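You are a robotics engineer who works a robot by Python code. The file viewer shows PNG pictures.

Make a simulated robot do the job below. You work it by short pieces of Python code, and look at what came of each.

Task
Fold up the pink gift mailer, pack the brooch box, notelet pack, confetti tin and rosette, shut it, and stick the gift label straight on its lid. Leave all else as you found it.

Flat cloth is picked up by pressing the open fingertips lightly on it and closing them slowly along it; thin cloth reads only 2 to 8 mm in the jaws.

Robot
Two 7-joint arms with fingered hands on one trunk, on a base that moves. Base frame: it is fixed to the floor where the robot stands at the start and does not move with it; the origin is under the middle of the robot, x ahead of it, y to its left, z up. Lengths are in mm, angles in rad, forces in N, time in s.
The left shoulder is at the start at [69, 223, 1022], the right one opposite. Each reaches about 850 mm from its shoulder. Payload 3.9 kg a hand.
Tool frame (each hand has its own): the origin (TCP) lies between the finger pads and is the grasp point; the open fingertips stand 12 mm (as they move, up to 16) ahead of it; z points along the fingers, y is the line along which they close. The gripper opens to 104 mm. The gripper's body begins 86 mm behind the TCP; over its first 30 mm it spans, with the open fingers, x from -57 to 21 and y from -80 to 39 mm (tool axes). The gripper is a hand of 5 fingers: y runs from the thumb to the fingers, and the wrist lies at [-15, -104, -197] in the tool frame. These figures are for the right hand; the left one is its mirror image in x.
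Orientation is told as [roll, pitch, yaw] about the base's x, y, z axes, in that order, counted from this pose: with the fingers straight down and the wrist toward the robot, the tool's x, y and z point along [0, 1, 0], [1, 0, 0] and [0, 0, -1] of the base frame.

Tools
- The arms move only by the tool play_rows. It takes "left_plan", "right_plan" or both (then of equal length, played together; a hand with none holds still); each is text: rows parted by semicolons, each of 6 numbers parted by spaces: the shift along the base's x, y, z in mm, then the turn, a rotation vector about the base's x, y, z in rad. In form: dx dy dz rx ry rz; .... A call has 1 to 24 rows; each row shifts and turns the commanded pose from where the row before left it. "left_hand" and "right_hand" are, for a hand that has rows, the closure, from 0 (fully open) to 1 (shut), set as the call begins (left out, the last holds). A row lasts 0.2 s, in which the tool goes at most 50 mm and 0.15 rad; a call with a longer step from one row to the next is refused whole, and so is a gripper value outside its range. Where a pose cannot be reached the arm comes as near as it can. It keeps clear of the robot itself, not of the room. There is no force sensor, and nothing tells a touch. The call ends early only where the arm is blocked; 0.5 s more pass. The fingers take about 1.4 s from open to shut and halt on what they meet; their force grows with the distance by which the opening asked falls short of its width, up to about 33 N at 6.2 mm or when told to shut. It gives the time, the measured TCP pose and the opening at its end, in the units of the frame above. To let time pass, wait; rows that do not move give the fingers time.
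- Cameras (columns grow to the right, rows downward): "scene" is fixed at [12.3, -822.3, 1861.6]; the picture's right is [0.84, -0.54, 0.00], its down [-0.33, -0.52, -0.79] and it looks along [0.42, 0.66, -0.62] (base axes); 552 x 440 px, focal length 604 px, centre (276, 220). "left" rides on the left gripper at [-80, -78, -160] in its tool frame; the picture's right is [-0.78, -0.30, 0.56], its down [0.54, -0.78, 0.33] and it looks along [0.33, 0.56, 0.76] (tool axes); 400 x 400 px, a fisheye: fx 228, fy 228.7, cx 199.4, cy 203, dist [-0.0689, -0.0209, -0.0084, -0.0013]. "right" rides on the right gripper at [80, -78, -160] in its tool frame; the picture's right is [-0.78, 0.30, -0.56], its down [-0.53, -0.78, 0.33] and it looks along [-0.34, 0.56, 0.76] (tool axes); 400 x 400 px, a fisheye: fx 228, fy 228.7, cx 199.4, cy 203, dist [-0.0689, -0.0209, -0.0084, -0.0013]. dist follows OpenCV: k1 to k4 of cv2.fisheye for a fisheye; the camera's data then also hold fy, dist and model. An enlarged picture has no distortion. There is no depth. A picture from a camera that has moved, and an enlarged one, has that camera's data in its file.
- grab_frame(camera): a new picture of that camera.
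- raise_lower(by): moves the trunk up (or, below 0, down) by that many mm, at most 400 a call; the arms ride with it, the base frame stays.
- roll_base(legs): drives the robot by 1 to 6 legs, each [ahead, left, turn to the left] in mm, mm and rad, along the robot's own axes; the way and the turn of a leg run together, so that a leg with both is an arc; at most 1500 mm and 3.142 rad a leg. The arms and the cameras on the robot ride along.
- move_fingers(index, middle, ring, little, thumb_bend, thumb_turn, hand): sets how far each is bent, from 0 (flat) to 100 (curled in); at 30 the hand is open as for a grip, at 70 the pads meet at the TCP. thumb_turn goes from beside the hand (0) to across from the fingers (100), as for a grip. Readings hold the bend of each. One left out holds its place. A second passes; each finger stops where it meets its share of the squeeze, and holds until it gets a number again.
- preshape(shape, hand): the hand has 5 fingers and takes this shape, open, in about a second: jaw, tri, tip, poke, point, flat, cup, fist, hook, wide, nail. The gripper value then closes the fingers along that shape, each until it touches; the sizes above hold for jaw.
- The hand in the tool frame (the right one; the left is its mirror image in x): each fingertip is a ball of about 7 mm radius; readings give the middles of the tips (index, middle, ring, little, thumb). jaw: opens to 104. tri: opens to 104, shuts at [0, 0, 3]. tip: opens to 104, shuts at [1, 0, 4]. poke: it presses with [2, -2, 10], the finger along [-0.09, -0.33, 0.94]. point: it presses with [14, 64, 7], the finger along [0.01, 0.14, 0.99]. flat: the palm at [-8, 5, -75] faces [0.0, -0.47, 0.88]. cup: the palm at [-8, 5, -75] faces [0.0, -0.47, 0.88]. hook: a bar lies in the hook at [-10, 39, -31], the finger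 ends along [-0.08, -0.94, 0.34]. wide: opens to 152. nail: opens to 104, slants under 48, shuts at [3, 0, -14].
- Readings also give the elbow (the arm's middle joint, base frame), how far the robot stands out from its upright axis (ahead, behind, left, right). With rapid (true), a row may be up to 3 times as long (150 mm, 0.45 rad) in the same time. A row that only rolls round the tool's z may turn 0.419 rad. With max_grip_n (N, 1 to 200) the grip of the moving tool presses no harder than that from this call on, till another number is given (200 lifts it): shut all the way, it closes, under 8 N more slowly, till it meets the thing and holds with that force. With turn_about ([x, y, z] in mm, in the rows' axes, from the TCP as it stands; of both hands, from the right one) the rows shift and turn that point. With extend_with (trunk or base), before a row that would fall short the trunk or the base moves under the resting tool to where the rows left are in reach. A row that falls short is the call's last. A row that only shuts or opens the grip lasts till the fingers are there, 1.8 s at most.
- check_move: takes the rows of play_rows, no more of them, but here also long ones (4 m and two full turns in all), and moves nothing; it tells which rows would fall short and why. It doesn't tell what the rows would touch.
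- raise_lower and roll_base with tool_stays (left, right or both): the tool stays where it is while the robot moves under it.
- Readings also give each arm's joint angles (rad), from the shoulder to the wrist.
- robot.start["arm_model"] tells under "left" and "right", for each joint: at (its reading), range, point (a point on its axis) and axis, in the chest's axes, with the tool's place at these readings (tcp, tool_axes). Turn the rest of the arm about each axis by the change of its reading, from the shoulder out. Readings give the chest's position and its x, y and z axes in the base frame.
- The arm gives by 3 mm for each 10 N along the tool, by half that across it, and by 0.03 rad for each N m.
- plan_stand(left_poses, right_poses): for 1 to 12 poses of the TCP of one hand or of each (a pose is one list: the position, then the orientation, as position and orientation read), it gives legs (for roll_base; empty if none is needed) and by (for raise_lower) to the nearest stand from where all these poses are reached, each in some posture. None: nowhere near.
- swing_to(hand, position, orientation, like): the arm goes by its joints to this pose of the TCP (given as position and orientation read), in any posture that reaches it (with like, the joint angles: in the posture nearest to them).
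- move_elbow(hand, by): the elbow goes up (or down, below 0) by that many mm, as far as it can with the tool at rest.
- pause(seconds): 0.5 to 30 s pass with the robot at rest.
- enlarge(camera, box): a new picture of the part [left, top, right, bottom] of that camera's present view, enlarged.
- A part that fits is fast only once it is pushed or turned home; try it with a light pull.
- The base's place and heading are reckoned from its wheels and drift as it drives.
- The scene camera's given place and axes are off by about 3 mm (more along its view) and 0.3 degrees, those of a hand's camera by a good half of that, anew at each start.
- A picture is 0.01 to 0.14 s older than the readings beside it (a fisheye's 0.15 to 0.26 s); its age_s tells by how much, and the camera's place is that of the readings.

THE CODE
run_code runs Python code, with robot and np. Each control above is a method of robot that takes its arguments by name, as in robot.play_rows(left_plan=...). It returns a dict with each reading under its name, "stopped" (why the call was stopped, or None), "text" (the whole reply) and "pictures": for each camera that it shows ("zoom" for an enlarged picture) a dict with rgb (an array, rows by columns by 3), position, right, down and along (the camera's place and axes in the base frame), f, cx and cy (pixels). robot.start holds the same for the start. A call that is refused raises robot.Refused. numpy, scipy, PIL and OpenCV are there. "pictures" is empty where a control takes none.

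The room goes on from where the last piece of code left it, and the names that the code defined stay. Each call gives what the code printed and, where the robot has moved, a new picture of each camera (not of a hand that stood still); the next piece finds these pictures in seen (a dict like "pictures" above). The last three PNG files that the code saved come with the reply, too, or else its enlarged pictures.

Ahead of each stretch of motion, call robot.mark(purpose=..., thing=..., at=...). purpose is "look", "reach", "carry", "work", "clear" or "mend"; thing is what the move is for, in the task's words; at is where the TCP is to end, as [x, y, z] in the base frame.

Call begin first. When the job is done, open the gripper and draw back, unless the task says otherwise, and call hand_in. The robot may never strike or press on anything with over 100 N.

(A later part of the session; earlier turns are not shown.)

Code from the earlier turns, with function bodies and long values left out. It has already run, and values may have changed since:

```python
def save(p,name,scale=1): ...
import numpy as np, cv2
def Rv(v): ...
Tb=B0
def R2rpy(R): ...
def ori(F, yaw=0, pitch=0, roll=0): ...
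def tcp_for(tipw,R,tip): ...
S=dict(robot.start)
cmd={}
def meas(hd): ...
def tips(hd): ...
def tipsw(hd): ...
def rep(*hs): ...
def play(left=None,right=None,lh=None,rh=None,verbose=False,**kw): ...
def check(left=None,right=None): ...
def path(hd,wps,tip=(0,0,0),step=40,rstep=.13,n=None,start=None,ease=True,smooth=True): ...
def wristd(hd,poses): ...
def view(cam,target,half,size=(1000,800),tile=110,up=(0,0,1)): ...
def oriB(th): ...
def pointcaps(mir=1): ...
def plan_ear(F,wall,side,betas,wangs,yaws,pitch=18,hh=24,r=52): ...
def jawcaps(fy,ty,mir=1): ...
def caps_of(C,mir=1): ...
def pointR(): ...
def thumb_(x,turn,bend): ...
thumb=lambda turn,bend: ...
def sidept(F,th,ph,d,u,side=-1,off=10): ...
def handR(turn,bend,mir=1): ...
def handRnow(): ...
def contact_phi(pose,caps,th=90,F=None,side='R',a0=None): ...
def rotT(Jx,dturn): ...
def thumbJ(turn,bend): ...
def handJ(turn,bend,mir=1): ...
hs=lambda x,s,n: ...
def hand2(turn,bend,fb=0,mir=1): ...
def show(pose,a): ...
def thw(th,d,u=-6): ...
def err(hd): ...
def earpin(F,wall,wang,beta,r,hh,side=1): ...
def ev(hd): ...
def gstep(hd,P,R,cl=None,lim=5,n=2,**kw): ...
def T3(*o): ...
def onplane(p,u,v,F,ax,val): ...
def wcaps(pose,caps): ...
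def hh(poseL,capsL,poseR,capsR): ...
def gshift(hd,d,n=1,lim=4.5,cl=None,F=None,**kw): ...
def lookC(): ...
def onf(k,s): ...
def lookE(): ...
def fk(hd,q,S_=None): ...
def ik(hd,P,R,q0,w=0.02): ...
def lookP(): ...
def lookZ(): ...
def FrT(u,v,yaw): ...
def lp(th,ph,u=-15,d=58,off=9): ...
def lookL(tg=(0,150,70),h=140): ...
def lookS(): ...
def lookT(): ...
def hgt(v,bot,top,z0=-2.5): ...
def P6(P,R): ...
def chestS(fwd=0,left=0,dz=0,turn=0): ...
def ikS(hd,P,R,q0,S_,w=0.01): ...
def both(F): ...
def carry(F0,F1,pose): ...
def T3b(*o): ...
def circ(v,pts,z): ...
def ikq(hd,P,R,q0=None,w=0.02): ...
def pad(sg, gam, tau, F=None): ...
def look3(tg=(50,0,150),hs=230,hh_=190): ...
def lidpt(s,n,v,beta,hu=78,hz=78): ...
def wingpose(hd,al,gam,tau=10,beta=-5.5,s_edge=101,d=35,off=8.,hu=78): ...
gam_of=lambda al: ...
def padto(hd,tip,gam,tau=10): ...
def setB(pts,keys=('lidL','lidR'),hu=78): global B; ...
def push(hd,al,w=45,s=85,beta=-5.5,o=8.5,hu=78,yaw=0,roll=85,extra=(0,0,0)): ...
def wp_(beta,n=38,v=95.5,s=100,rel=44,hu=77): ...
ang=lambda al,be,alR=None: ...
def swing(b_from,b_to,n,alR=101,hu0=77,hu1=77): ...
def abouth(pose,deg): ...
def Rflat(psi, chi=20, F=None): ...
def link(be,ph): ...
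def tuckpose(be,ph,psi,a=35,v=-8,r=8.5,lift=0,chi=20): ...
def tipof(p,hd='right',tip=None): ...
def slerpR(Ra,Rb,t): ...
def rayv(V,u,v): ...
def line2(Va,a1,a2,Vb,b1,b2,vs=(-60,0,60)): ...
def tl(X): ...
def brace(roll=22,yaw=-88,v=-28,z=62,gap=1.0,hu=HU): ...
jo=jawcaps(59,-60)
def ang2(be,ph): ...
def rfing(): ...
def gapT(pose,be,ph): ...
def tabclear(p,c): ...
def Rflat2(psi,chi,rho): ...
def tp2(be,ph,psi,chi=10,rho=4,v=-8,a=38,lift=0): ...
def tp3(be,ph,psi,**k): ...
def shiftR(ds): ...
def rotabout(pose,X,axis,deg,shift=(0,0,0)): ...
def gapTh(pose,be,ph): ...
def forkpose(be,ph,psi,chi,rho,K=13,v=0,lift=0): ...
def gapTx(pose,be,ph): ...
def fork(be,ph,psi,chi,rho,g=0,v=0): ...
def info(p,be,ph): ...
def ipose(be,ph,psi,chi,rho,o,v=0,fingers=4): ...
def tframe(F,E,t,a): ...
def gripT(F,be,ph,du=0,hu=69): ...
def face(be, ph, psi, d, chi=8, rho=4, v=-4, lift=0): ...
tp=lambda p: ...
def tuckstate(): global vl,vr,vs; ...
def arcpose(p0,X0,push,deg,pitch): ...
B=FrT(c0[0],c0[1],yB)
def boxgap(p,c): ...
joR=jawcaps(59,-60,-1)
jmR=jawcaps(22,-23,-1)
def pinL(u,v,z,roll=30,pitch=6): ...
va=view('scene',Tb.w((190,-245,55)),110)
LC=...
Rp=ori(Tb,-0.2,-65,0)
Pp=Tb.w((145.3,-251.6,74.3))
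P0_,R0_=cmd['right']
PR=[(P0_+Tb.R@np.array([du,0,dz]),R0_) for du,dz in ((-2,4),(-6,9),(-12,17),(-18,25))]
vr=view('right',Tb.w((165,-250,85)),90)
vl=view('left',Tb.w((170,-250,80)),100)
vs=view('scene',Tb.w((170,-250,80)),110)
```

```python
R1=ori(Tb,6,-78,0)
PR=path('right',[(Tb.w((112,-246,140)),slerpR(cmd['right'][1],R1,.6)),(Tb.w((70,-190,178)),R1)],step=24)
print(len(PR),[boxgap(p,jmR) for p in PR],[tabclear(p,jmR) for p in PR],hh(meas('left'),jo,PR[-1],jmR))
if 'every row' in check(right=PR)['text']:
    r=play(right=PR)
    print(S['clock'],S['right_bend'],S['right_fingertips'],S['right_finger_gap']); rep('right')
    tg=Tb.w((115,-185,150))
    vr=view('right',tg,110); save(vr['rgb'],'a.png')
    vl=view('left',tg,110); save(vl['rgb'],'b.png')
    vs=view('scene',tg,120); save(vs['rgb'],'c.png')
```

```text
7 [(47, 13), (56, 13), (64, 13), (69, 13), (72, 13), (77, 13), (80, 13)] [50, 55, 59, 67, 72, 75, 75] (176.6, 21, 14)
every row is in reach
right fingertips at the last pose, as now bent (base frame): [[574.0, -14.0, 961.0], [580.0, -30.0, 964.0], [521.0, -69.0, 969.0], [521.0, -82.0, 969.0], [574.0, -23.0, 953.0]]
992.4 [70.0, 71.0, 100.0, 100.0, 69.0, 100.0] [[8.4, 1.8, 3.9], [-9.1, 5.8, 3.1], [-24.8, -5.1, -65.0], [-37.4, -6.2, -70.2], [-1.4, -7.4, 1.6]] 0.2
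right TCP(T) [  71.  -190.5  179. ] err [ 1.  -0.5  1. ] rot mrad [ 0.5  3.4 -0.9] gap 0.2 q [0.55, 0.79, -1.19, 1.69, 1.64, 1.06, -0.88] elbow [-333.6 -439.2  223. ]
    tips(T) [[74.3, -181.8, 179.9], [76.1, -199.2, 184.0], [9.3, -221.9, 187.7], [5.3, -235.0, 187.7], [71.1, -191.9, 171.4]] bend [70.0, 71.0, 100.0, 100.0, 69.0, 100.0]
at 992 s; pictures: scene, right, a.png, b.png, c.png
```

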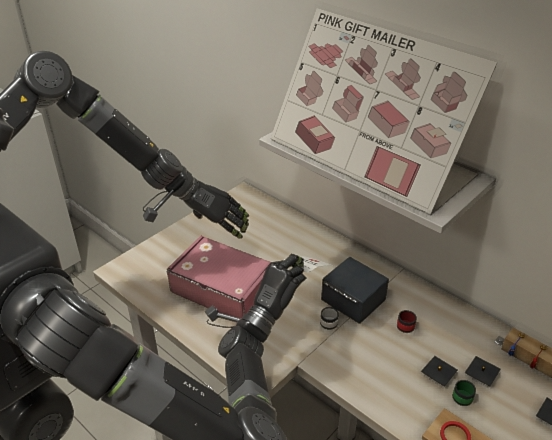

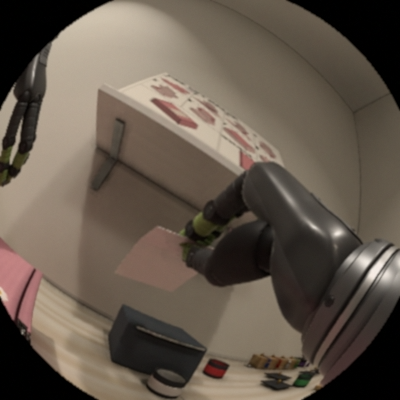

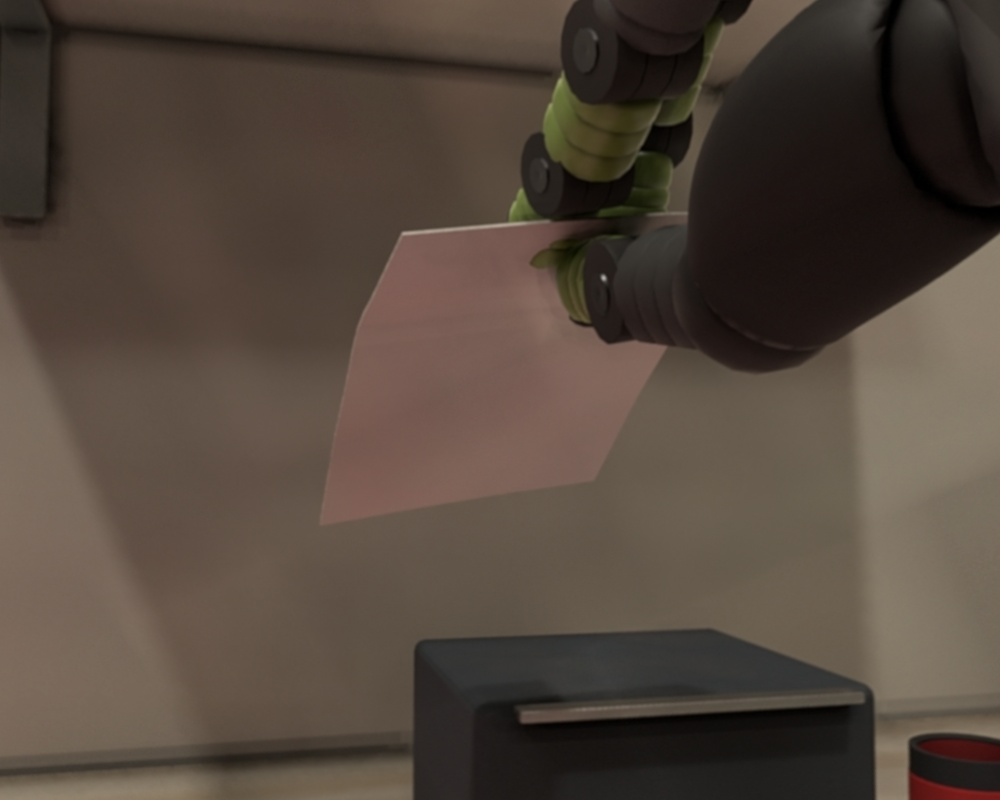

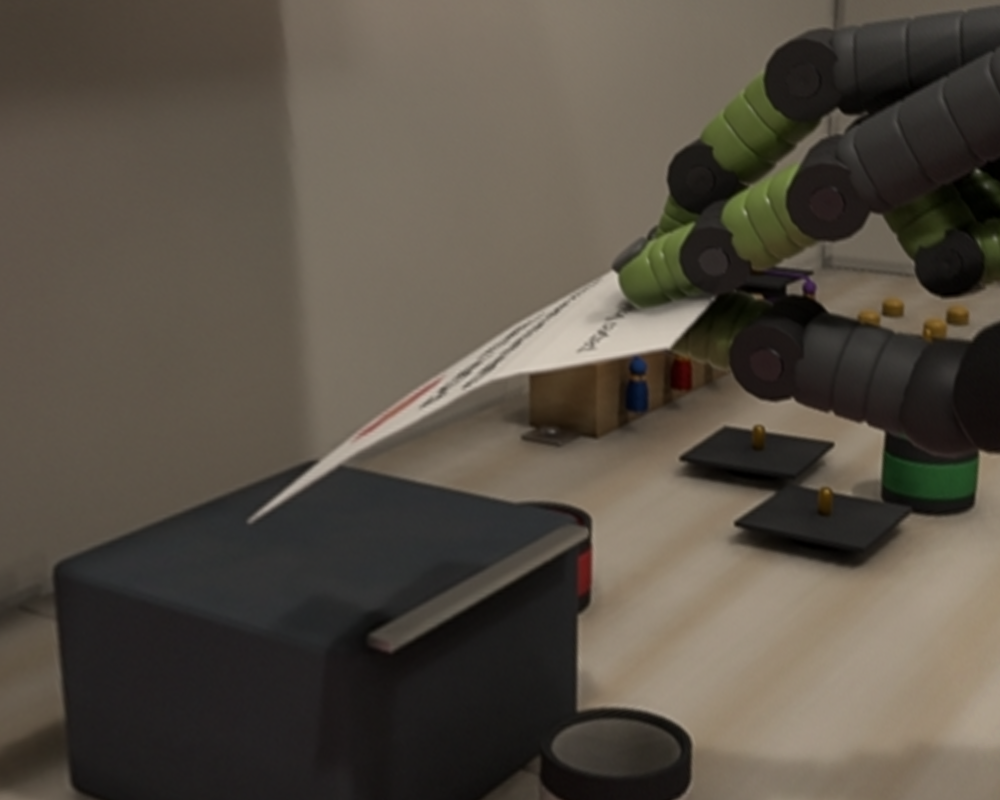

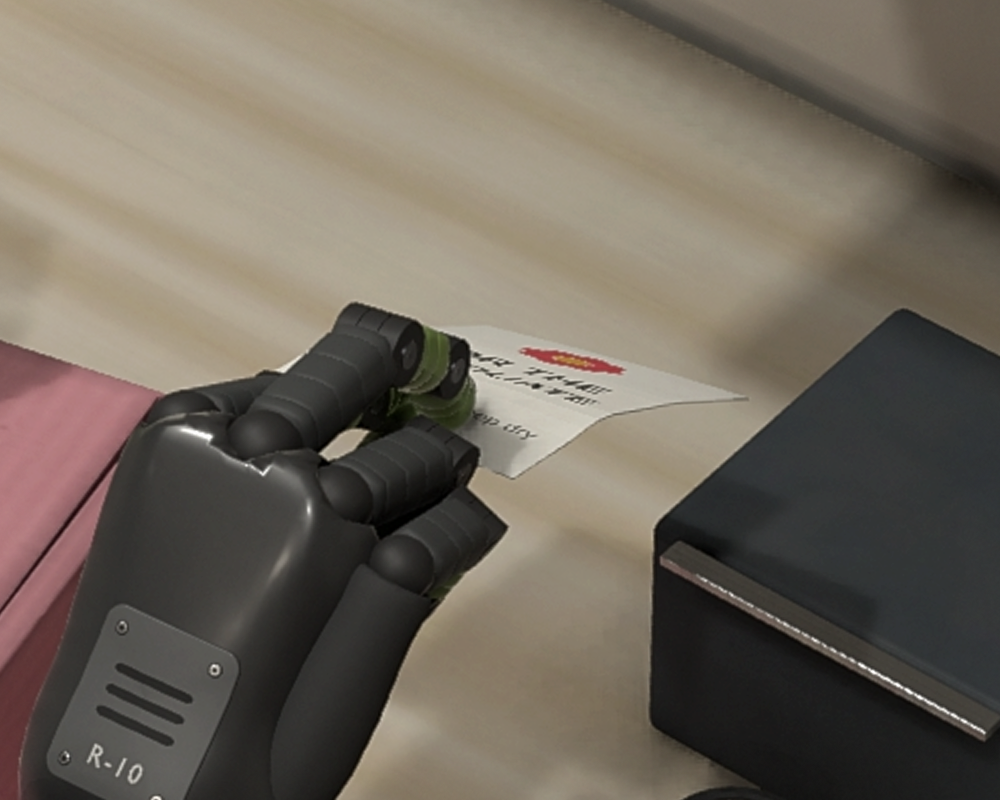

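```python
LC=dict(nl=T3b((vr,402,233),(vl,670,348)),kl=T3b((vr,358,326),(vl,515,375)),fl=T3b((vr,320,525),(vl,248,523)),fl3=T3b((vr,320,525),(vl,248,523),(vs,488,324)),fr=T3b((vr,595,479),(vs,748,398)))
for k,v in LC.items(): print(k,v)
# near right corner: scene ray against the plane through the right camera and the near edge
nrm=np.cross(rayv(vr,402,233),rayv(vr,686,213)); d=rayv(vs,514,478); X=vs['position']+d*((vr['position']-vs['position'])@nrm)/(d@nrm); nr=Tb.l(X); print('nr',nr)
nl,fl,fr=LC['nl'][0],LC['fl3'][0],LC['fr'][0]
print('near edge',np.linalg.norm(nl-nr),(nl-nr),'far edge',np.linalg.norm(fl-fr),fl-fr,'long',fl-nl,fr-nr)
P,R=meas('right')
LT={k:R.T@(Tb.w(v)-P) for k,v in dict(nl=nl,nr=nr,fl=fl,fr=fr,kl=LC['kl'][0]).items()}
for k,v in LT.items(): print(k,v.round(1))
```

```text
nl (array([  58.9, -155.2,  174.5]), array([1.1, 1.1]))
kl (array([  90.8, -152.1,  164.3]), array([2.3, 2.3]))
fl (array([ 159.1, -149.8,  121.8]), array([1.3, 1.3]))
fl3 (array([ 157.6, -148.4,  122.7]), array([2.1, 1.1, 1.6]))
fr (array([ 166. , -222.8,  133.2]), array([2., 2.]))
nr [  67.2 -227.1  184.1]
near edge 73.00253619323698 [-8.3 71.9 -9.6] far edge 75.60535695306253 [ -8.4  74.4 -10.5] long [ 98.7   6.8 -51.8] [ 98.8   4.3 -50.9]
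nl [36.4 -6.2 -7.2]
nr [-36.    3.4  -8.4]
fl [ 32.9 -35.9 100.4]
fr [-42.  -25.5  98.8]
kl [36.2 -9.4 26.3]
at 992 s; pictures: none, as the robot has not moved
```

```python
el=(LT['nl']-LT['nr']+LT['fl']-LT['fr']); el/=np.linalg.norm(el)
e1=LT['kl']-LT['nl']; e1-=el*(el@e1); e1/=np.linalg.norm(e1); Lf=np.stack([e1,el,np.cross(e1,el)],1)
Nm=(LT['nl']+LT['nr'])/2; Fm=(LT['fl']+LT['fr'])/2; print('near mid',Nm.round(1),'far rel',((Fm-Nm)@Lf).round(1),'kink',((LT['kl']-LT['nl'])@Lf).round(1),'thumb',((np.array(S['right_fingertips'][4])-Nm)@Lf).round(1))
def Rlab(al,yaw=0,roll=0): return B.R@Rv([0,0,np.radians(yaw)])@Rv([np.radians(roll),0,0])@Rv([0,np.radians(al),0])@Lf.T
FU,FV,FZ=55.,-21.,79.3
Rh=Rlab(18); ph=(B.w((FU,FV,FZ+12))-Rh@Fm,Rh); print(B.l(ph[0]),R2rpy(Rh))
PR=path('right',[(B.w((68,-150,103)),slerpR(cmd['right'][1],Rh,.6)),(B.w((FU+1,-70,95)),Rh),(B.w((FU,FV,FZ+12)),Rh)],tip=Fm,step=34)
pl=meas('left'); LP=np.array([a*LT['fl']+b*LT['fr']+c*LT['nl']+d*LT['nr'] for s in np.linspace(0,1,8) for t in np.linspace(0,1,6) for a,b,c,d in [(s*t,s*(1-t),(1-s)*t,(1-s)*(1-t))]])
for p in PR: print(B.l(p[0]).round(0),B.l(p[0]+np.array([LT['fl'],LT['fr']])@p[1].T).round(0).tolist(),boxgap(p,jmR),tabclear(p,jmR),hh(pl,jo,p,jmR)[0],hh(pl,jo,p,(LP,np.zeros(len(LP))))[0],wristd('right',[p]))
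res=check(right=PR)
```

```text
near mid [ 0.2 -1.4 -7.8] far rel [109.7   1.3 -19.3] kink [33.6  0.8 -0. ] thumb [10.  -0.6 -5.3]
[-35.5 -22.6 143.2] [ 0.6 -1.3 -0.1]
[ -13. -194.  171.] [[81.0, -171.0, 116.0], [73.0, -246.0, 125.0]] (82, 13) 69 165.6 138.1 [451]
[ -18. -171.  162.] [[76.0, -143.0, 107.0], [70.0, -218.0, 114.0]] (65, 1) 60 143.9 115.6 [451]
[ -22. -146.  155.] [[70.0, -115.0, 101.0], [66.0, -190.0, 106.0]] (45, 1) 55 123.4 93.7 [451]
[ -27. -120.  151.] [[65.0, -86.0, 98.0], [62.0, -161.0, 101.0]] (33, 1) 53 103.2 70.5 [449]
[-32. -94. 149.] [[59.0, -57.0, 96.0], [58.0, -132.0, 98.0]] (31, 1) 54 85.6 47.1 [448]
[-35. -67. 147.] [[56.0, -27.0, 94.0], [56.0, -103.0, 95.0]] (29, 1) 55 70.4 30.7 [449]
[-36. -37. 144.] [[55.0, 2.0, 92.0], [55.0, -74.0, 92.0]] (27, 1) 56 55.9 30.2 [454]
[-35. -23. 143.] [[55.0, 17.0, 91.0], [55.0, -59.0, 91.0]] (26, 1) 57 50.5 31.0 [457]
every row is in reach
right fingertips at the last pose, as now bent (base frame): [[464.0, 135.0, 928.0], [471.0, 120.0, 929.0], [419.0, 73.0, 932.0], [420.0, 60.0, 930.0], [464.0, 127.0, 919.0]]
at 992 s; pictures: scene
```

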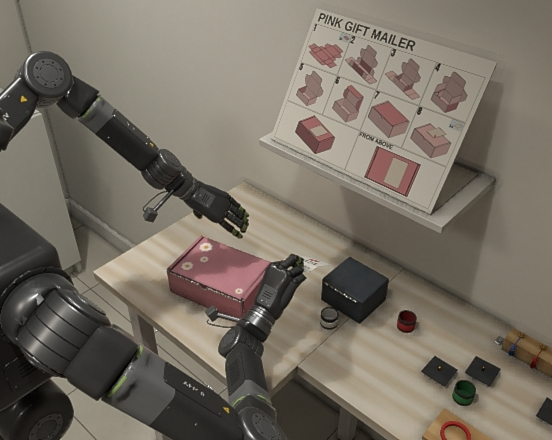

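```python
PR=path('right',[(B.w((68,-150,108)),slerpR(cmd['right'][1],Rh,.6)),(B.w((FU+1,-70,99)),Rh),(B.w((FU,FV,FZ+13)),Rh)],tip=Fm,step=26)
r=play(right=PR)
print(S['clock'],S['right_bend'],S['right_fingertips']); rep('right')
tg=B.w((5,-21,100))
vr=view('right',tg,110); save(vr['rgb'],'a.png')
vl=view('left',B.w((0,-10,90)),130); save(vl['rgb'],'b.png')
vs=view('scene',tg,140); save(vs['rgb'],'c.png')
```

```text
994.6 [70.0, 71.0, 100.0, 100.0, 69.0, 100.0] [[8.7, 1.4, 4.4], [-9.8, 5.1, 3.4], [-24.5, -5.0, -66.3], [-36.9, -5.9, -71.0], [0.0, -8.1, 2.2]]
right TCP(T) [  5.1 -19.6 144.6] err [ 1.7 -2.  -0.6] rot mrad [ 1.   0.5 -3.4] gap 0.2 q [0.46, 0.44, -1.3, 1.66, 1.56, 1.16, -0.99] elbow [-330.3 -337.1  156.5]
    tips(T) [[7.8, -10.3, 146.2], [11.7, -28.7, 147.4], [-53.5, -59.0, 150.8], [-55.4, -72.1, 149.3], [5.2, -18.4, 136.3]] bend [70.0, 71.0, 100.0, 100.0, 69.0, 100.0]
at 995 s; pictures: scene, right, a.png, b.png, c.png
```

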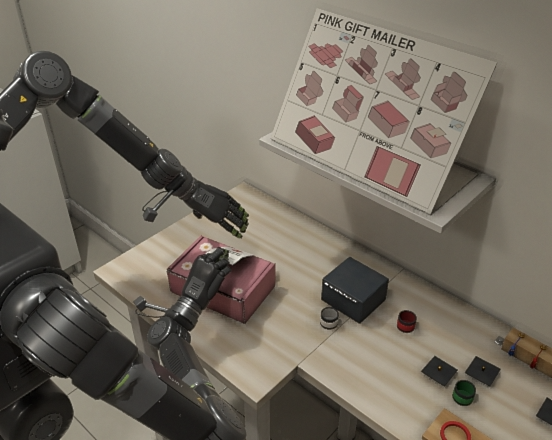

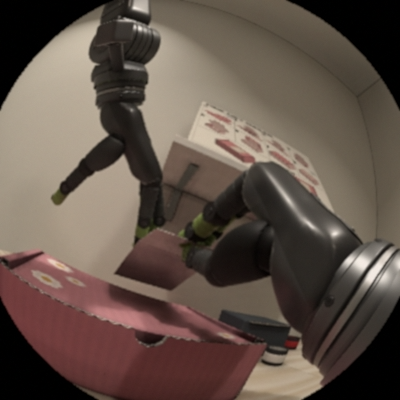

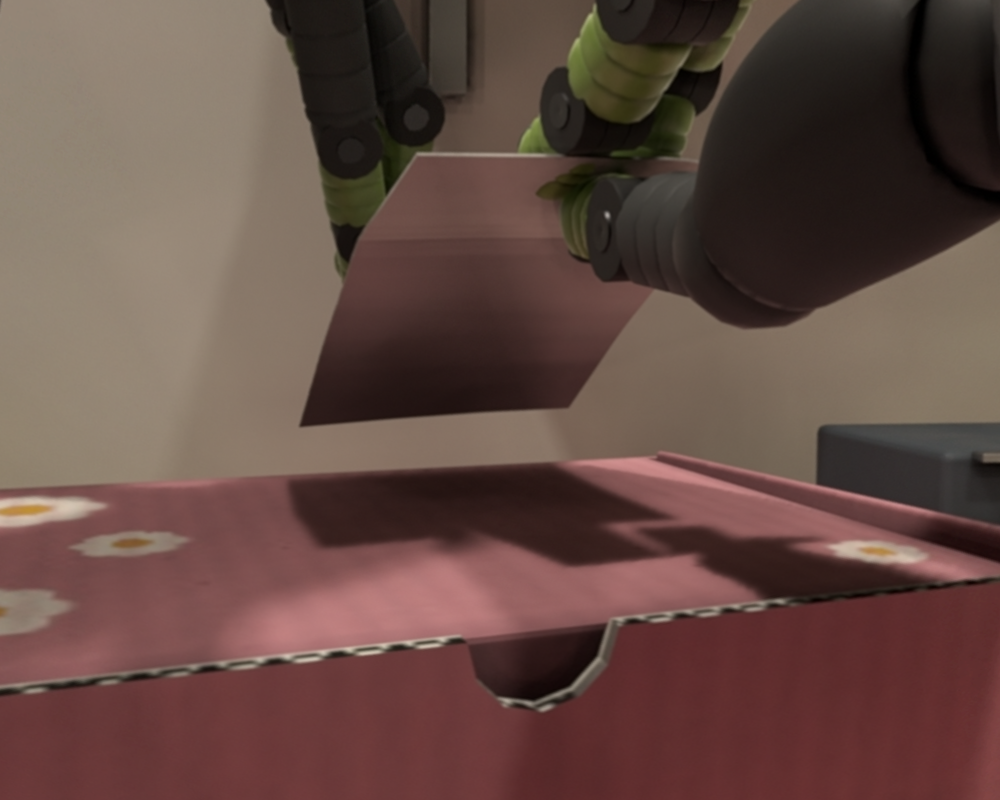

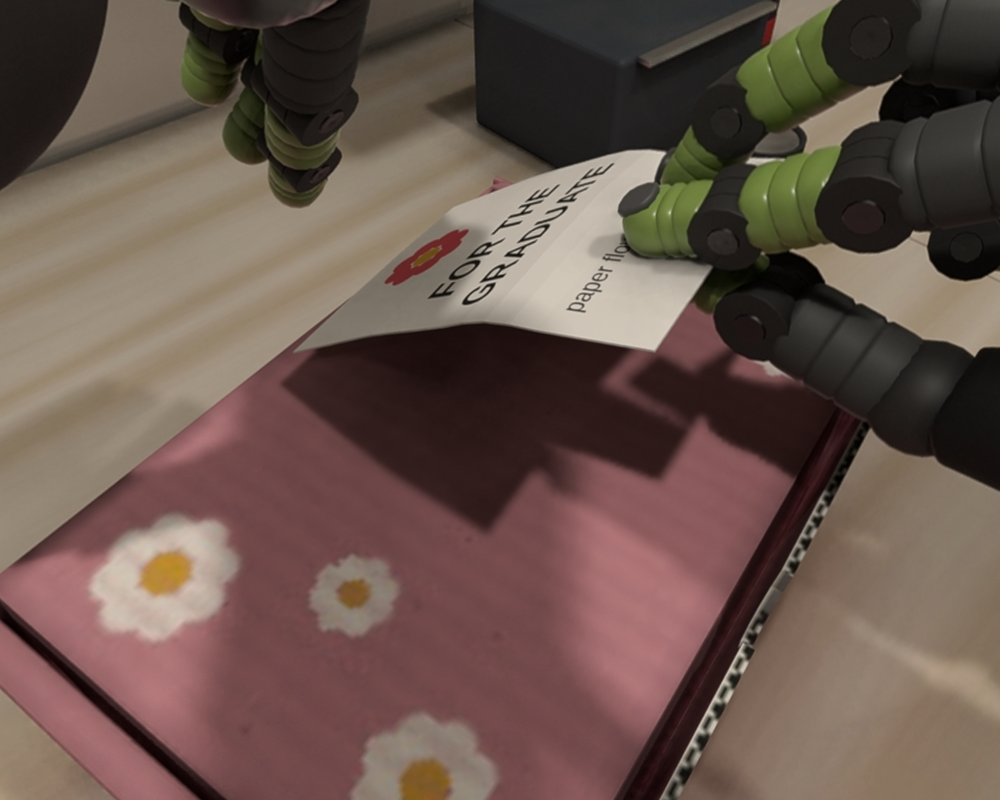

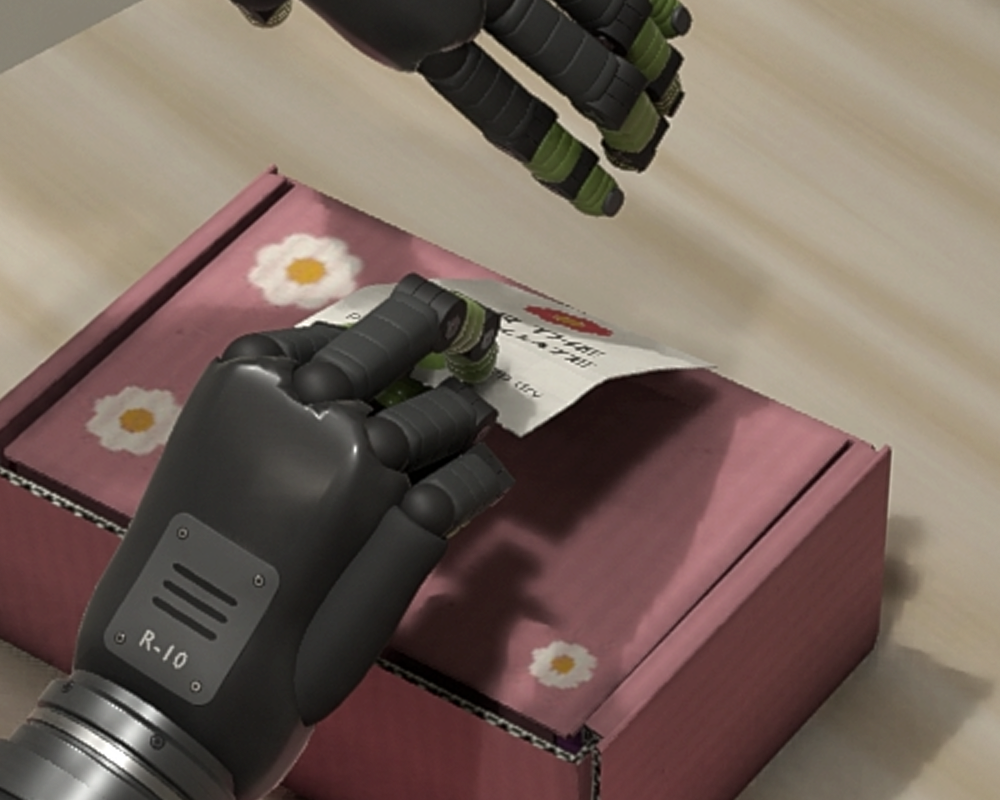

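```python
import inspect
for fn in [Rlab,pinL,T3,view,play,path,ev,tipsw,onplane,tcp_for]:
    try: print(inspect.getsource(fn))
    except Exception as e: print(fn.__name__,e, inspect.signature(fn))
print('FL',T3((vr,301,426),(vl,293,352)))
print('FR',T3((vr,569,407),(vs,718,367)))
print('NL',T3((vr,417,154),(vl,655,351)))
print('f2',T3((vl,166,573),(vs,305,270),(vr,20,510)))
print('f3',T3((vl,353,593),(vr,131,543)))
print('f4',T3((vs,563,664),(vr,877,551)))
P,R=cmd['right']
print('LT',LT,Nm,Fm)
print([B.l(P+R@np.array(x)).round(1) for x in LT])
print(ev('right'),ev('left'))
save(vr['rgb'],'a.png');save(vl['rgb'],'b.png');save(vs['rgb'],'c.png')
```

```text
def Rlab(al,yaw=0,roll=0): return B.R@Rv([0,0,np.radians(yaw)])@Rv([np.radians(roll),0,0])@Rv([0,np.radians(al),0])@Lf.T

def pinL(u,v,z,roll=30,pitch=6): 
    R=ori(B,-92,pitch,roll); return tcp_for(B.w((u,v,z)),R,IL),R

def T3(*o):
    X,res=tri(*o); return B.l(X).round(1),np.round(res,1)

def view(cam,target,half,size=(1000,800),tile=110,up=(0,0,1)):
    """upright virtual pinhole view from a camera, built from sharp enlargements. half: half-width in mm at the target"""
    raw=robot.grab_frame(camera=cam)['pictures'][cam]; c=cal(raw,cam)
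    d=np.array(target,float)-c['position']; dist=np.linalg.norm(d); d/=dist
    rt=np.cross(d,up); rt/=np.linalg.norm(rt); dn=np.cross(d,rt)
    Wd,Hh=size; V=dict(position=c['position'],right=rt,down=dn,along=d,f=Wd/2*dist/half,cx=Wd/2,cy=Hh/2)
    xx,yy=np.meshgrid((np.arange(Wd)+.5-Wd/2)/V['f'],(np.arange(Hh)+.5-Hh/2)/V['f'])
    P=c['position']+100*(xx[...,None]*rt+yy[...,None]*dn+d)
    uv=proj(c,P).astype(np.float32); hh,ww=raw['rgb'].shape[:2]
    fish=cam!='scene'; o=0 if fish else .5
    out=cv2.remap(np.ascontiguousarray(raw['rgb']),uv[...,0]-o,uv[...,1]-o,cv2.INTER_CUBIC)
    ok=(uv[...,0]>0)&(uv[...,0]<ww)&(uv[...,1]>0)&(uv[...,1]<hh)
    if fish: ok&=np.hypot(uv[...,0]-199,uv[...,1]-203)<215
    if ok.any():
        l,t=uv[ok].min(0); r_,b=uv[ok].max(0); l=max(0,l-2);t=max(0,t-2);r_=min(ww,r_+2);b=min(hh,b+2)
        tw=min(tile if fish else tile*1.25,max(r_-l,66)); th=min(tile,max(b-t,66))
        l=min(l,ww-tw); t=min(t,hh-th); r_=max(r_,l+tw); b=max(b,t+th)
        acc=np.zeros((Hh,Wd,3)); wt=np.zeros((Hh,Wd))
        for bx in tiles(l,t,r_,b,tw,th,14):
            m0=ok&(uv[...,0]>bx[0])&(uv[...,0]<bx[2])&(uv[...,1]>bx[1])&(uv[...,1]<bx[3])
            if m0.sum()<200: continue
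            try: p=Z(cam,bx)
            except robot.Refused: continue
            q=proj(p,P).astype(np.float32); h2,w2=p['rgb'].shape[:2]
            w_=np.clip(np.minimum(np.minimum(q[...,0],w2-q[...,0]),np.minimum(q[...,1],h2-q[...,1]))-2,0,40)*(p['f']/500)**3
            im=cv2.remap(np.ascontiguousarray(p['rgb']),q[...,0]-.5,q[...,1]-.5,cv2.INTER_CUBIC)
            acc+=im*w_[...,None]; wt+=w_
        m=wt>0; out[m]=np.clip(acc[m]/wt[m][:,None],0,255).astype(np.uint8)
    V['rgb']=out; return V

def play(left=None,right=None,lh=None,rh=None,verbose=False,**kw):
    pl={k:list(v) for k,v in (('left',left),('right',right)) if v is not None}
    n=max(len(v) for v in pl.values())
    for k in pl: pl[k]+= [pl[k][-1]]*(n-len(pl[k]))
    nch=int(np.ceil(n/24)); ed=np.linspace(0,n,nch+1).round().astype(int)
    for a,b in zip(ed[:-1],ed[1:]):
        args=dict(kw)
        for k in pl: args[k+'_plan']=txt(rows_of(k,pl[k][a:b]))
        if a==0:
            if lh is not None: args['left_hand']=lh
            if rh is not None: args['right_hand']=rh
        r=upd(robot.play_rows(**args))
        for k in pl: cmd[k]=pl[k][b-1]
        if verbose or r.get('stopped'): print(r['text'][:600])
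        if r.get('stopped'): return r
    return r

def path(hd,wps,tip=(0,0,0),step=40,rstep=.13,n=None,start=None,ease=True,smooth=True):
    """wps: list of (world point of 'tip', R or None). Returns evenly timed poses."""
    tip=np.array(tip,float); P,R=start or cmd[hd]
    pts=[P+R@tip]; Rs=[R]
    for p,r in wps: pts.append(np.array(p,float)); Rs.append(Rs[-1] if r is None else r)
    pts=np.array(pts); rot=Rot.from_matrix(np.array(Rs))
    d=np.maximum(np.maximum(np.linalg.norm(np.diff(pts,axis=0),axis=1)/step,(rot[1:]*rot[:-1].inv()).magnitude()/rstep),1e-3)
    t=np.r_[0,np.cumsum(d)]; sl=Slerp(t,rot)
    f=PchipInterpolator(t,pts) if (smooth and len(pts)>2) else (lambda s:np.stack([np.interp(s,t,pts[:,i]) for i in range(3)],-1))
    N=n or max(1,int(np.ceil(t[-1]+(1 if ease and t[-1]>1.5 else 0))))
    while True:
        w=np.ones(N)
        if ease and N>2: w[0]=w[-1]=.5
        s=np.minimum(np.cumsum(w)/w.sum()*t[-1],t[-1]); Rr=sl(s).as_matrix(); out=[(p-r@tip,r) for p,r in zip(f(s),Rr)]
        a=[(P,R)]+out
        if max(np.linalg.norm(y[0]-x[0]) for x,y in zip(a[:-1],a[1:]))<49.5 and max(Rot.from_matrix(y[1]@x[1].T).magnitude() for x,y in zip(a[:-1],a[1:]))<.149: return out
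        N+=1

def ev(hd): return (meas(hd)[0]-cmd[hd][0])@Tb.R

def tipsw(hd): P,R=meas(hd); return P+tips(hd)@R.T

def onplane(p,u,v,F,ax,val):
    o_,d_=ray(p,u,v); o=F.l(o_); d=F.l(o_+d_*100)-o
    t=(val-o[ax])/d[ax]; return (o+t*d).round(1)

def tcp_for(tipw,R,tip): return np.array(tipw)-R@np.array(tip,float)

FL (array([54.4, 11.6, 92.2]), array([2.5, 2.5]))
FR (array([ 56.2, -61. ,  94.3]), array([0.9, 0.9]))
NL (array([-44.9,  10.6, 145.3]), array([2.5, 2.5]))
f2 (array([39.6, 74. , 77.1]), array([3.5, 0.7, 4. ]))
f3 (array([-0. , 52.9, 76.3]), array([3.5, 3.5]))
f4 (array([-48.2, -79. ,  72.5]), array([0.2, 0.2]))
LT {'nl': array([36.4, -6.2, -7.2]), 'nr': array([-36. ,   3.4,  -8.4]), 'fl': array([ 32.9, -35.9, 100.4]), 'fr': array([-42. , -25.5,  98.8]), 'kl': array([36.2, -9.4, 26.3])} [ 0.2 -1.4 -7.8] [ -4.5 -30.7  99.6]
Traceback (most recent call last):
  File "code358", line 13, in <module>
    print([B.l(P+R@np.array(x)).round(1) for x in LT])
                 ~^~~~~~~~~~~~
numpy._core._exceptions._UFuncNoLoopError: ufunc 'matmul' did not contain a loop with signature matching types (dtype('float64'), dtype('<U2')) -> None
at 995 s; pictures: none, as the robot has not moved
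```

```python
P,R=cmd['right']
print({k:B.l(P+R@np.array(x)).round(1) for k,x in LT.items()})
P,R=meas('right')
print({k:B.l(P+R@np.array(x)).round(1) for k,x in LT.items()})
print(B.l(tipsw('right')).round(1))
print(ev('right'),ev('left'))
print(B.l(tipsw('left')).round(1))
save(vr['rgb'],'a.png');save(vl['rgb'],'b.png');save(vs['rgb'],'c.png')
```

```text
{'nl': array([-43.4,  14.2, 144.7]), 'nr': array([-43.3, -58.8, 144.5]), 'fl': array([55. , 16.8, 92.2]), 'fr': array([ 55. , -58.8,  92.4]), 'kl': array([-11.5,  15. , 134.3])}
{'nl': array([-42.1,  11.9, 144.2]), 'nr': array([-42.3, -61.1, 143.8]), 'fl': array([56.3, 14.2, 91.6]), 'fr': array([ 56. , -61.4,  91.8]), 'kl': array([-10.2,  12.6, 133.8])}
[[ -29.6  -16.4  145.2]
 [ -30.   -35.3  146.4]
 [-100.5  -49.6  149.8]
 [-105.4  -61.8  148.3]
 [ -33.9  -23.8  135.3]]
[ 1.7 -2.  -0.6] [-1.5  2.5  0.5]
[[ 64.8 -11.5 128.7]
 [ 80.4 -12.2 135.9]
 [ 93.3 -13.1 147.2]
 [ 96.1 -13.2 171.1]
 [ 67.2 106.1 144.1]]
at 995 s; pictures: a.png, b.png, c.png
```

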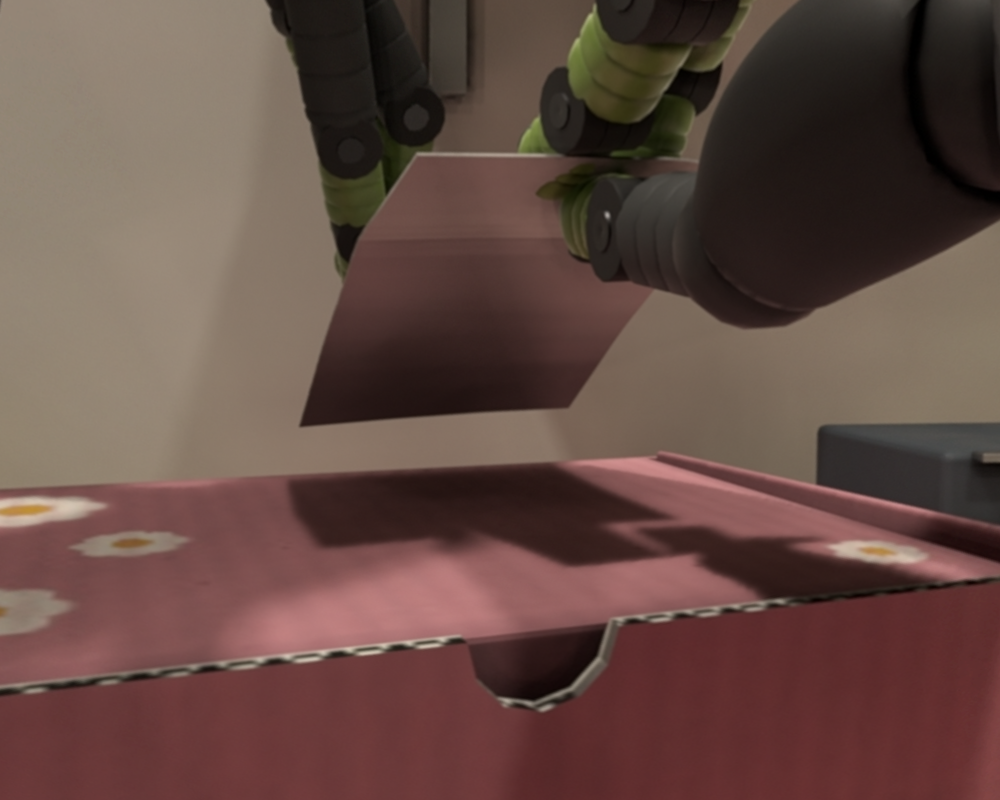

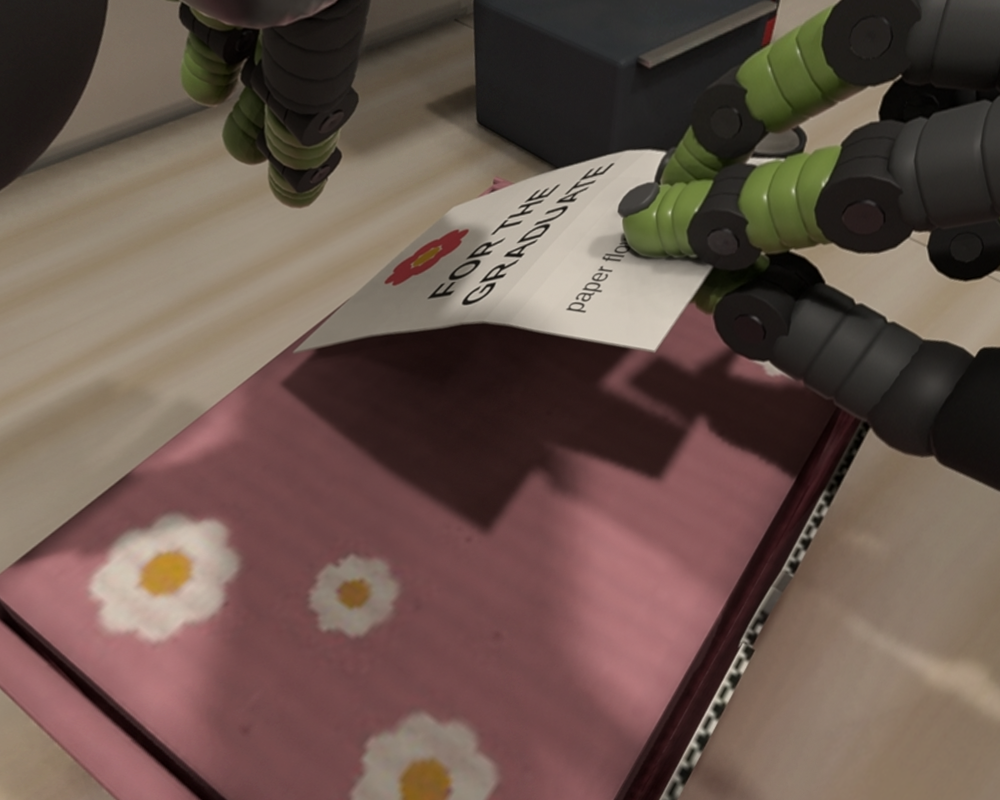

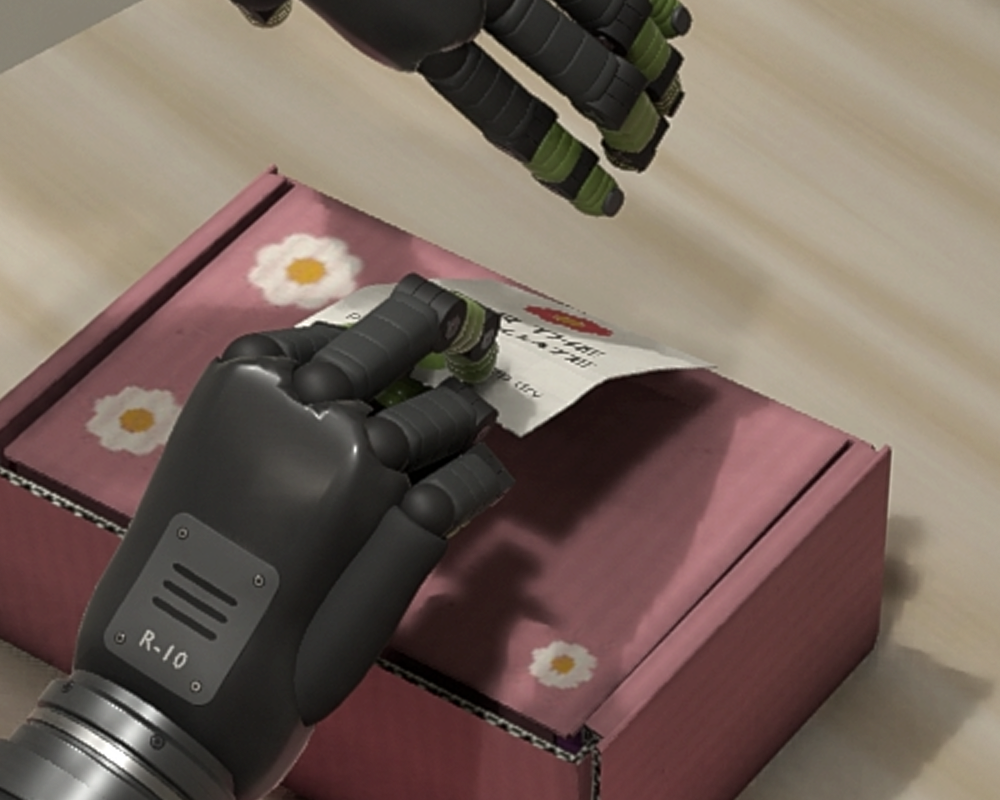

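```python
print('NR',[onplane(vs,523,436,B,2,z) for z in (143,145,147)])
print('FRs',[onplane(vs,718,367,B,2,z) for z in (92,94)])
print('bL,bR',onplane(vs,274,167,B,2,78.7),onplane(vs,889,447,B,2,78))
print('vs flowers',onplane(vs,305,270,B,2,78.5),onplane(vs,135,420,B,2,76.2),onplane(vs,563,664,B,2,75.9))
print('vl flowers',onplane(vl,166,573,B,2,78.5),onplane(vl,353,593,B,2,77.5),onplane(vl,426,780,B,2,76.2))
print('vl label',onplane(vl,293,352,B,2,92),onplane(vl,655,351,B,2,144.5))
def labpose(th,al,dv=0,yaw=0,F=(55,79.3),dz=0,du=0):
    t,a=np.radians(th),np.radians(al)
    d=np.array([-79.7*np.cos(t)-33.6*np.cos(a),-1.3,79.7*np.sin(t)+33.6*np.sin(a)])
    N=np.array([F[0]+du,-21+dv,F[1]+dz])+Rv([0,0,np.radians(yaw)])@d
    R=Rlab(al,yaw); return B.w(N)-R@Nm,R
for th,al in [(32,18),(24,21),(16,25),(8,30),(3,33),(0,36)]:
    P,R=labpose(th,al); print(th,al,B.l(P+R@Nm).round(1),B.l(P+tips('right')@R.T).round(1)[[0,1,2,3,4]].tolist(),round(wristd('right',P,R)) if False else '')
print(joR)
```

```text
NR [array([-42.4, -61.4, 143. ]), array([-44.2, -62.7, 145. ]), array([-46. , -63.9, 147. ])]
FRs [array([ 59.2, -58.8,  92. ]), array([ 57.3, -60. ,  94. ])]
bL,bR [ 71.5 108.2  78.7] [  71.7 -108.9   78. ]
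vs flowers [38.7 72.4 78.5] [-39.9  74.8  76.2] [-51.2 -81.   75.9]
vl flowers [39.2 70.7 78.5] [ 0.2 49.7 77.5] [-38.7  72.4  76.2]
vl label [55.4  8.6 92. ] [-44.8   6.4 144.5]
32 18 [-44.5 -22.3 131.9] [[-31.9, -14.0, 133.1], [-32.3, -32.9, 134.4], [-102.7, -47.4, 137.7], [-107.6, -59.7, 136.2], [-36.2, -21.4, 123.2]] 
24 21 [-49.2 -22.3 123.8] [[-36.5, -14.0, 124.3], [-36.8, -32.9, 125.6], [-106.9, -47.4, 132.6], [-111.9, -59.7, 131.3], [-41.3, -21.4, 114.6]] 
16 25 [-52.1 -22.3 115.5] [[-39.4, -14.0, 115.1], [-39.6, -32.9, 116.4], [-109.1, -47.4, 128.3], [-114.1, -59.7, 127.4], [-44.9, -21.4, 105.8]] 
8 30 [-53.  -22.3 107.2] [[-40.4, -14.0, 105.7], [-40.5, -32.9, 107.1], [-108.7, -47.4, 125.0], [-113.8, -59.7, 124.5], [-46.7, -21.4, 97.0]] 
3 33 [-52.8 -22.3 101.8] [[-40.3, -14.0, 99.7], [-40.3, -32.9, 101.0], [-107.4, -47.4, 122.5], [-112.6, -59.7, 122.2], [-47.0, -21.4, 91.2]] 
0 36 [-51.9 -22.3  99. ] [[-39.5, -14.0, 96.3], [-39.5, -32.9, 97.6], [-105.4, -47.4, 122.6], [-110.5, -59.7, 122.6], [-46.7, -21.4, 88.2]] 
(array([[  -0. ,  -60. ,    2. ],
       [  -0. ,  -59.5,   -6.7],
       [  -0. ,  -59. ,  -15.3],
       [  -0. ,  -58.5,  -24. ],
       [  -0. ,  -58. ,  -32.7],
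       [  -0. ,  -57.5,  -41.3],
       [  -0. ,  -57. ,  -50. ],
       [  -0. ,  -57. ,  -50. ],
       [  -0. ,  -53. ,  -56.3],
       [  -0. ,  -49. ,  -62.7],
       [  -0. ,  -45. ,  -69. ],
       [  -0. ,  -41. ,  -75.3],
       [  -0. ,  -37. ,  -81.7],
       [  -0. ,  -33. ,  -88. ],
       [   6. ,   59. ,    3. ],
       [   6. ,   59.2,   -3.3],
       [   6. ,   59.3,   -9.7],
       [   6. ,   59.5,  -16. ],
       [   6. ,   59.7,  -22.3],
       [   6. ,   59.8,  -28.7],
       [   6. ,   60. ,  -35. ],
       [   6. ,   60. ,  -35. ],
       [   6. ,   55.3,  -40.7],
       [   6. ,   50.7,  -46.3],
       [   6. ,   46. ,  -52. ],
       [   6. ,   41.3,  -57.7],
       [   6. ,   36.7,  -63.3],
       [   6. ,   32. ,  -69. ],
       [ -11. ,   59. ,    4. ],
       [ -11. ,   59.2,   -2.3],
       [ -11. ,   59.3,   -8.7],
       [ -11. ,   59.5,  -15. ],
       [ -11. ,   59.7,  -21.3],
       [ -11. ,   59.8,  -27.7],
       [ -11. ,   60. ,  -34. ],
       [ -11. ,   60. ,  -34. ],
       [ -11. ,   55.3,  -39.7],
       [ -11. ,   50.7,  -45.3],
       [ -11. ,   46. ,  -51. ],
       [ -11. ,   41.3,  -56.7],
       [ -11. ,   36.7,  -62.3],
       [ -11. ,   32. ,  -68. ],
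       [ -28. ,   59. ,    0. ],
       [ -28. ,   59.2,   -6.3],
       [ -28. ,   59.3,  -12.7],
       [ -28. ,   59.5,  -19. ],
       [ -28. ,   59.7,  -25.3],
       [ -28. ,   59.8,  -31.7],
       [ -28. ,   60. ,  -38. ],
       [ -28. ,   60. ,  -38. ],
       [ -28. ,   55.3,  -43.7],
       [ -28. ,   50.7,  -49.3],
       [ -28. ,   46. ,  -55. ],
       [ -28. ,   41.3,  -60.7],
       [ -28. ,   36.7,  -66.3],
       [ -28. ,   32. ,  -72. ],
       [ -43. ,   59. ,  -16. ],
       [ -43. ,   59.2,  -22.3],
       [ -43. ,   59.3,  -28.7],
       [ -43. ,   59.5,  -35. ],
       [ -43. ,   59.7,  -41.3],
       [ -43. ,   59.8,  -47.7],
       [ -43. ,   60. ,  -54. ],
       [ -43. ,   60. ,  -54. ],
       [ -43. ,   55.3,  -59.7],
       [ -43. ,   50.7,  -65.3],
       [ -43. ,   46. ,  -71. ],
       [ -43. ,   41.3,  -76.7],
       [ -43. ,   36.7,  -82.3],
       [ -43. ,   32. ,  -88. ],
       [   5. ,   20. ,  -76. ],
       [   4.2,    9.2,  -84.2],
       [   3.3,   -1.7,  -92.3],
       [   2.5,  -12.5, -100.5],
       [   1.7,  -23.3, -108.7],
       [   0.8,  -34.2, -116.8],
       [  -0. ,  -45. , -125. ],
       [ -40. ,   15. ,  -80. ],
       [ -38.3,    5. ,  -87.5],
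       [ -36.7,   -5. ,  -95. ],
       [ -35. ,  -15. , -102.5],
       [ -33.3,  -25. , -110. ],
       [ -31.7,  -35. , -117.5],
       [ -30. ,  -45. , -125. ],
       [ -15. ,  -60. , -140. ],
       [ -15. ,  -67.3, -149.5],
       [ -15. ,  -74.7, -159. ],
       [ -15. ,  -82. , -168.5],
       [ -15. ,  -89.3, -178. ],
       [ -15. ,  -96.7, -187.5],
       [ -15. , -104. , -197. ],
       [  80. ,  -78. , -160. ],
       [  80. ,  -78. , -160.2],
       [  80. ,  -78. , -160.3],
       [  80. ,  -78. , -160.5],
       [  80. ,  -78. , -160.7],
       [  80. ,  -78. , -160.8],
       [  80. ,  -78. , -161. ]]), array([ 9. ,  9.7, 10.3, 11. , 11.7, 12.3, 13. , 15. , 15.2, 15.3, 15.5, 15.7, 15.8, 16. ,  7. ,  7.3,  7.7,  8. ,  8.3,  8.7,  9. , 10. , 10.2, 10.3, 10.5,
       10.7, 10.8, 11. ,  7. ,  7.3,  7.7,  8. ,  8.3,  8.7,  9. , 10. , 10.2, 10.3, 10.5, 10.7, 10.8, 11. ,  7. ,  7.3,  7.7,  8. ,  8.3,  8.7,  9. , 10. ,
       10.2, 10.3, 10.5, 10.7, 10.8, 11. ,  7. ,  7.3,  7.7,  8. ,  8.3,  8.7,  9. , 10. , 10.2, 10.3, 10.5, 10.7, 10.8, 11. , 15. , 16.8, 18.7, 20.5, 22.3,
       24.2, 26. , 15. , 16.8, 18.7, 20.5, 22.3, 24.2, 26. , 38. , 39.2, 40.3, 41.5, 42.7, 43.8, 45. , 24. , 24. , 24. , 24. , 24. , 24. , 24. ]))
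at 995 s; pictures: none, as the robot has not moved
```

```python
kw=dict(dv=4,yaw=-1.1,dz=-1)
seq=[labpose(32,18,dv=2.5,yaw=-.7,dz=9),labpose(32,18,dv=4,yaw=-1.1,dz=4),labpose(32,18,**kw)]
for th,al in [(29,19),(25,21),(21,23),(17,25),(13,27),(10,29),(8,30)]: seq.append(labpose(th,al,**kw))
Lp=pinL(46,-19,103)
Ls=[cmd['left']]*3+path('left',[Lp],n=7)
c=check(left=Ls,right=seq); print(c['text'][:300])
print(wristd('right',seq),wristd('left',Ls),[boxgap(p,jo) for p in Ls[-1:]])
if 'every row' in c['text']:
    robot.mark(purpose='carry',thing='gift label',at=[float(x) for x in seq[-1][0]])
    r=play(left=Ls,right=seq)
    print(ev('right'),ev('left')); print(B.l(tipsw('right')).round(1)); print(B.l(tipsw('left')).round(1))
    tg=B.w((0,-21,85))
    vr=view('right',tg,110); vl=view('left',tg,110); vs=view('scene',tg,140)
    save(vr['rgb'],'a.png');save(vl['rgb'],'b.png');save(vs['rgb'],'c.png')
```

```text
every row is in reach
left fingertips at the last pose, as now bent (base frame): [[530.0, 171.0, 886.0], [545.0, 177.0, 893.0], [556.0, 183.0, 904.0], [559.0, 184.0, 929.0], [476.0, 275.0, 901.0]]
right fingertips at the last pose, as now bent (base frame): [[452.0, 137.0, 888.0], [461.0, 121.0, 889.0], [407.0, 75.0, 907.0], [409.0, 62.0, 907.0], [450.0, 127.0, 879.0]]
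every row is in reach
left fingertips at the last pose, as now bent (base frame): [[530.0, 171.0, 886.0], [545.0, 177.0, 893.0], [556.0, 183.0, 904.0], [559.0, 184.0, 929.0], [476.0, 275.0, 901.0]]
right fingertips at the last pose, as now bent (base frame): [[452.0, 137.0, 888.0], [461.0, 121.0, 88
[460, 464, 468, 466, 461, 456, 452, 449, 445, 443] [470, 470, 470, 470, 468, 466, 465, 463, 462, 461] [(17, 2)]
[ 0.3 -1.1  1.2] [-2.1  0.3  1.4]
[[ -40.2   -9.3  106. ]
 [ -40.7  -28.2  107.3]
 [-109.2  -41.4  125.1]
 [-114.5  -53.5  124.6]
 [ -46.6  -16.6   97.2]]
[[ 43.6 -17.5 104.7]
 [ 59.3 -18.2 111.9]
 [ 72.1 -19.1 123.1]
 [ 75.  -19.2 147. ]
 [ 46.3 100.  120. ]]
at 998 s; pictures: scene, right, left, a.png, b.png, c.png
```

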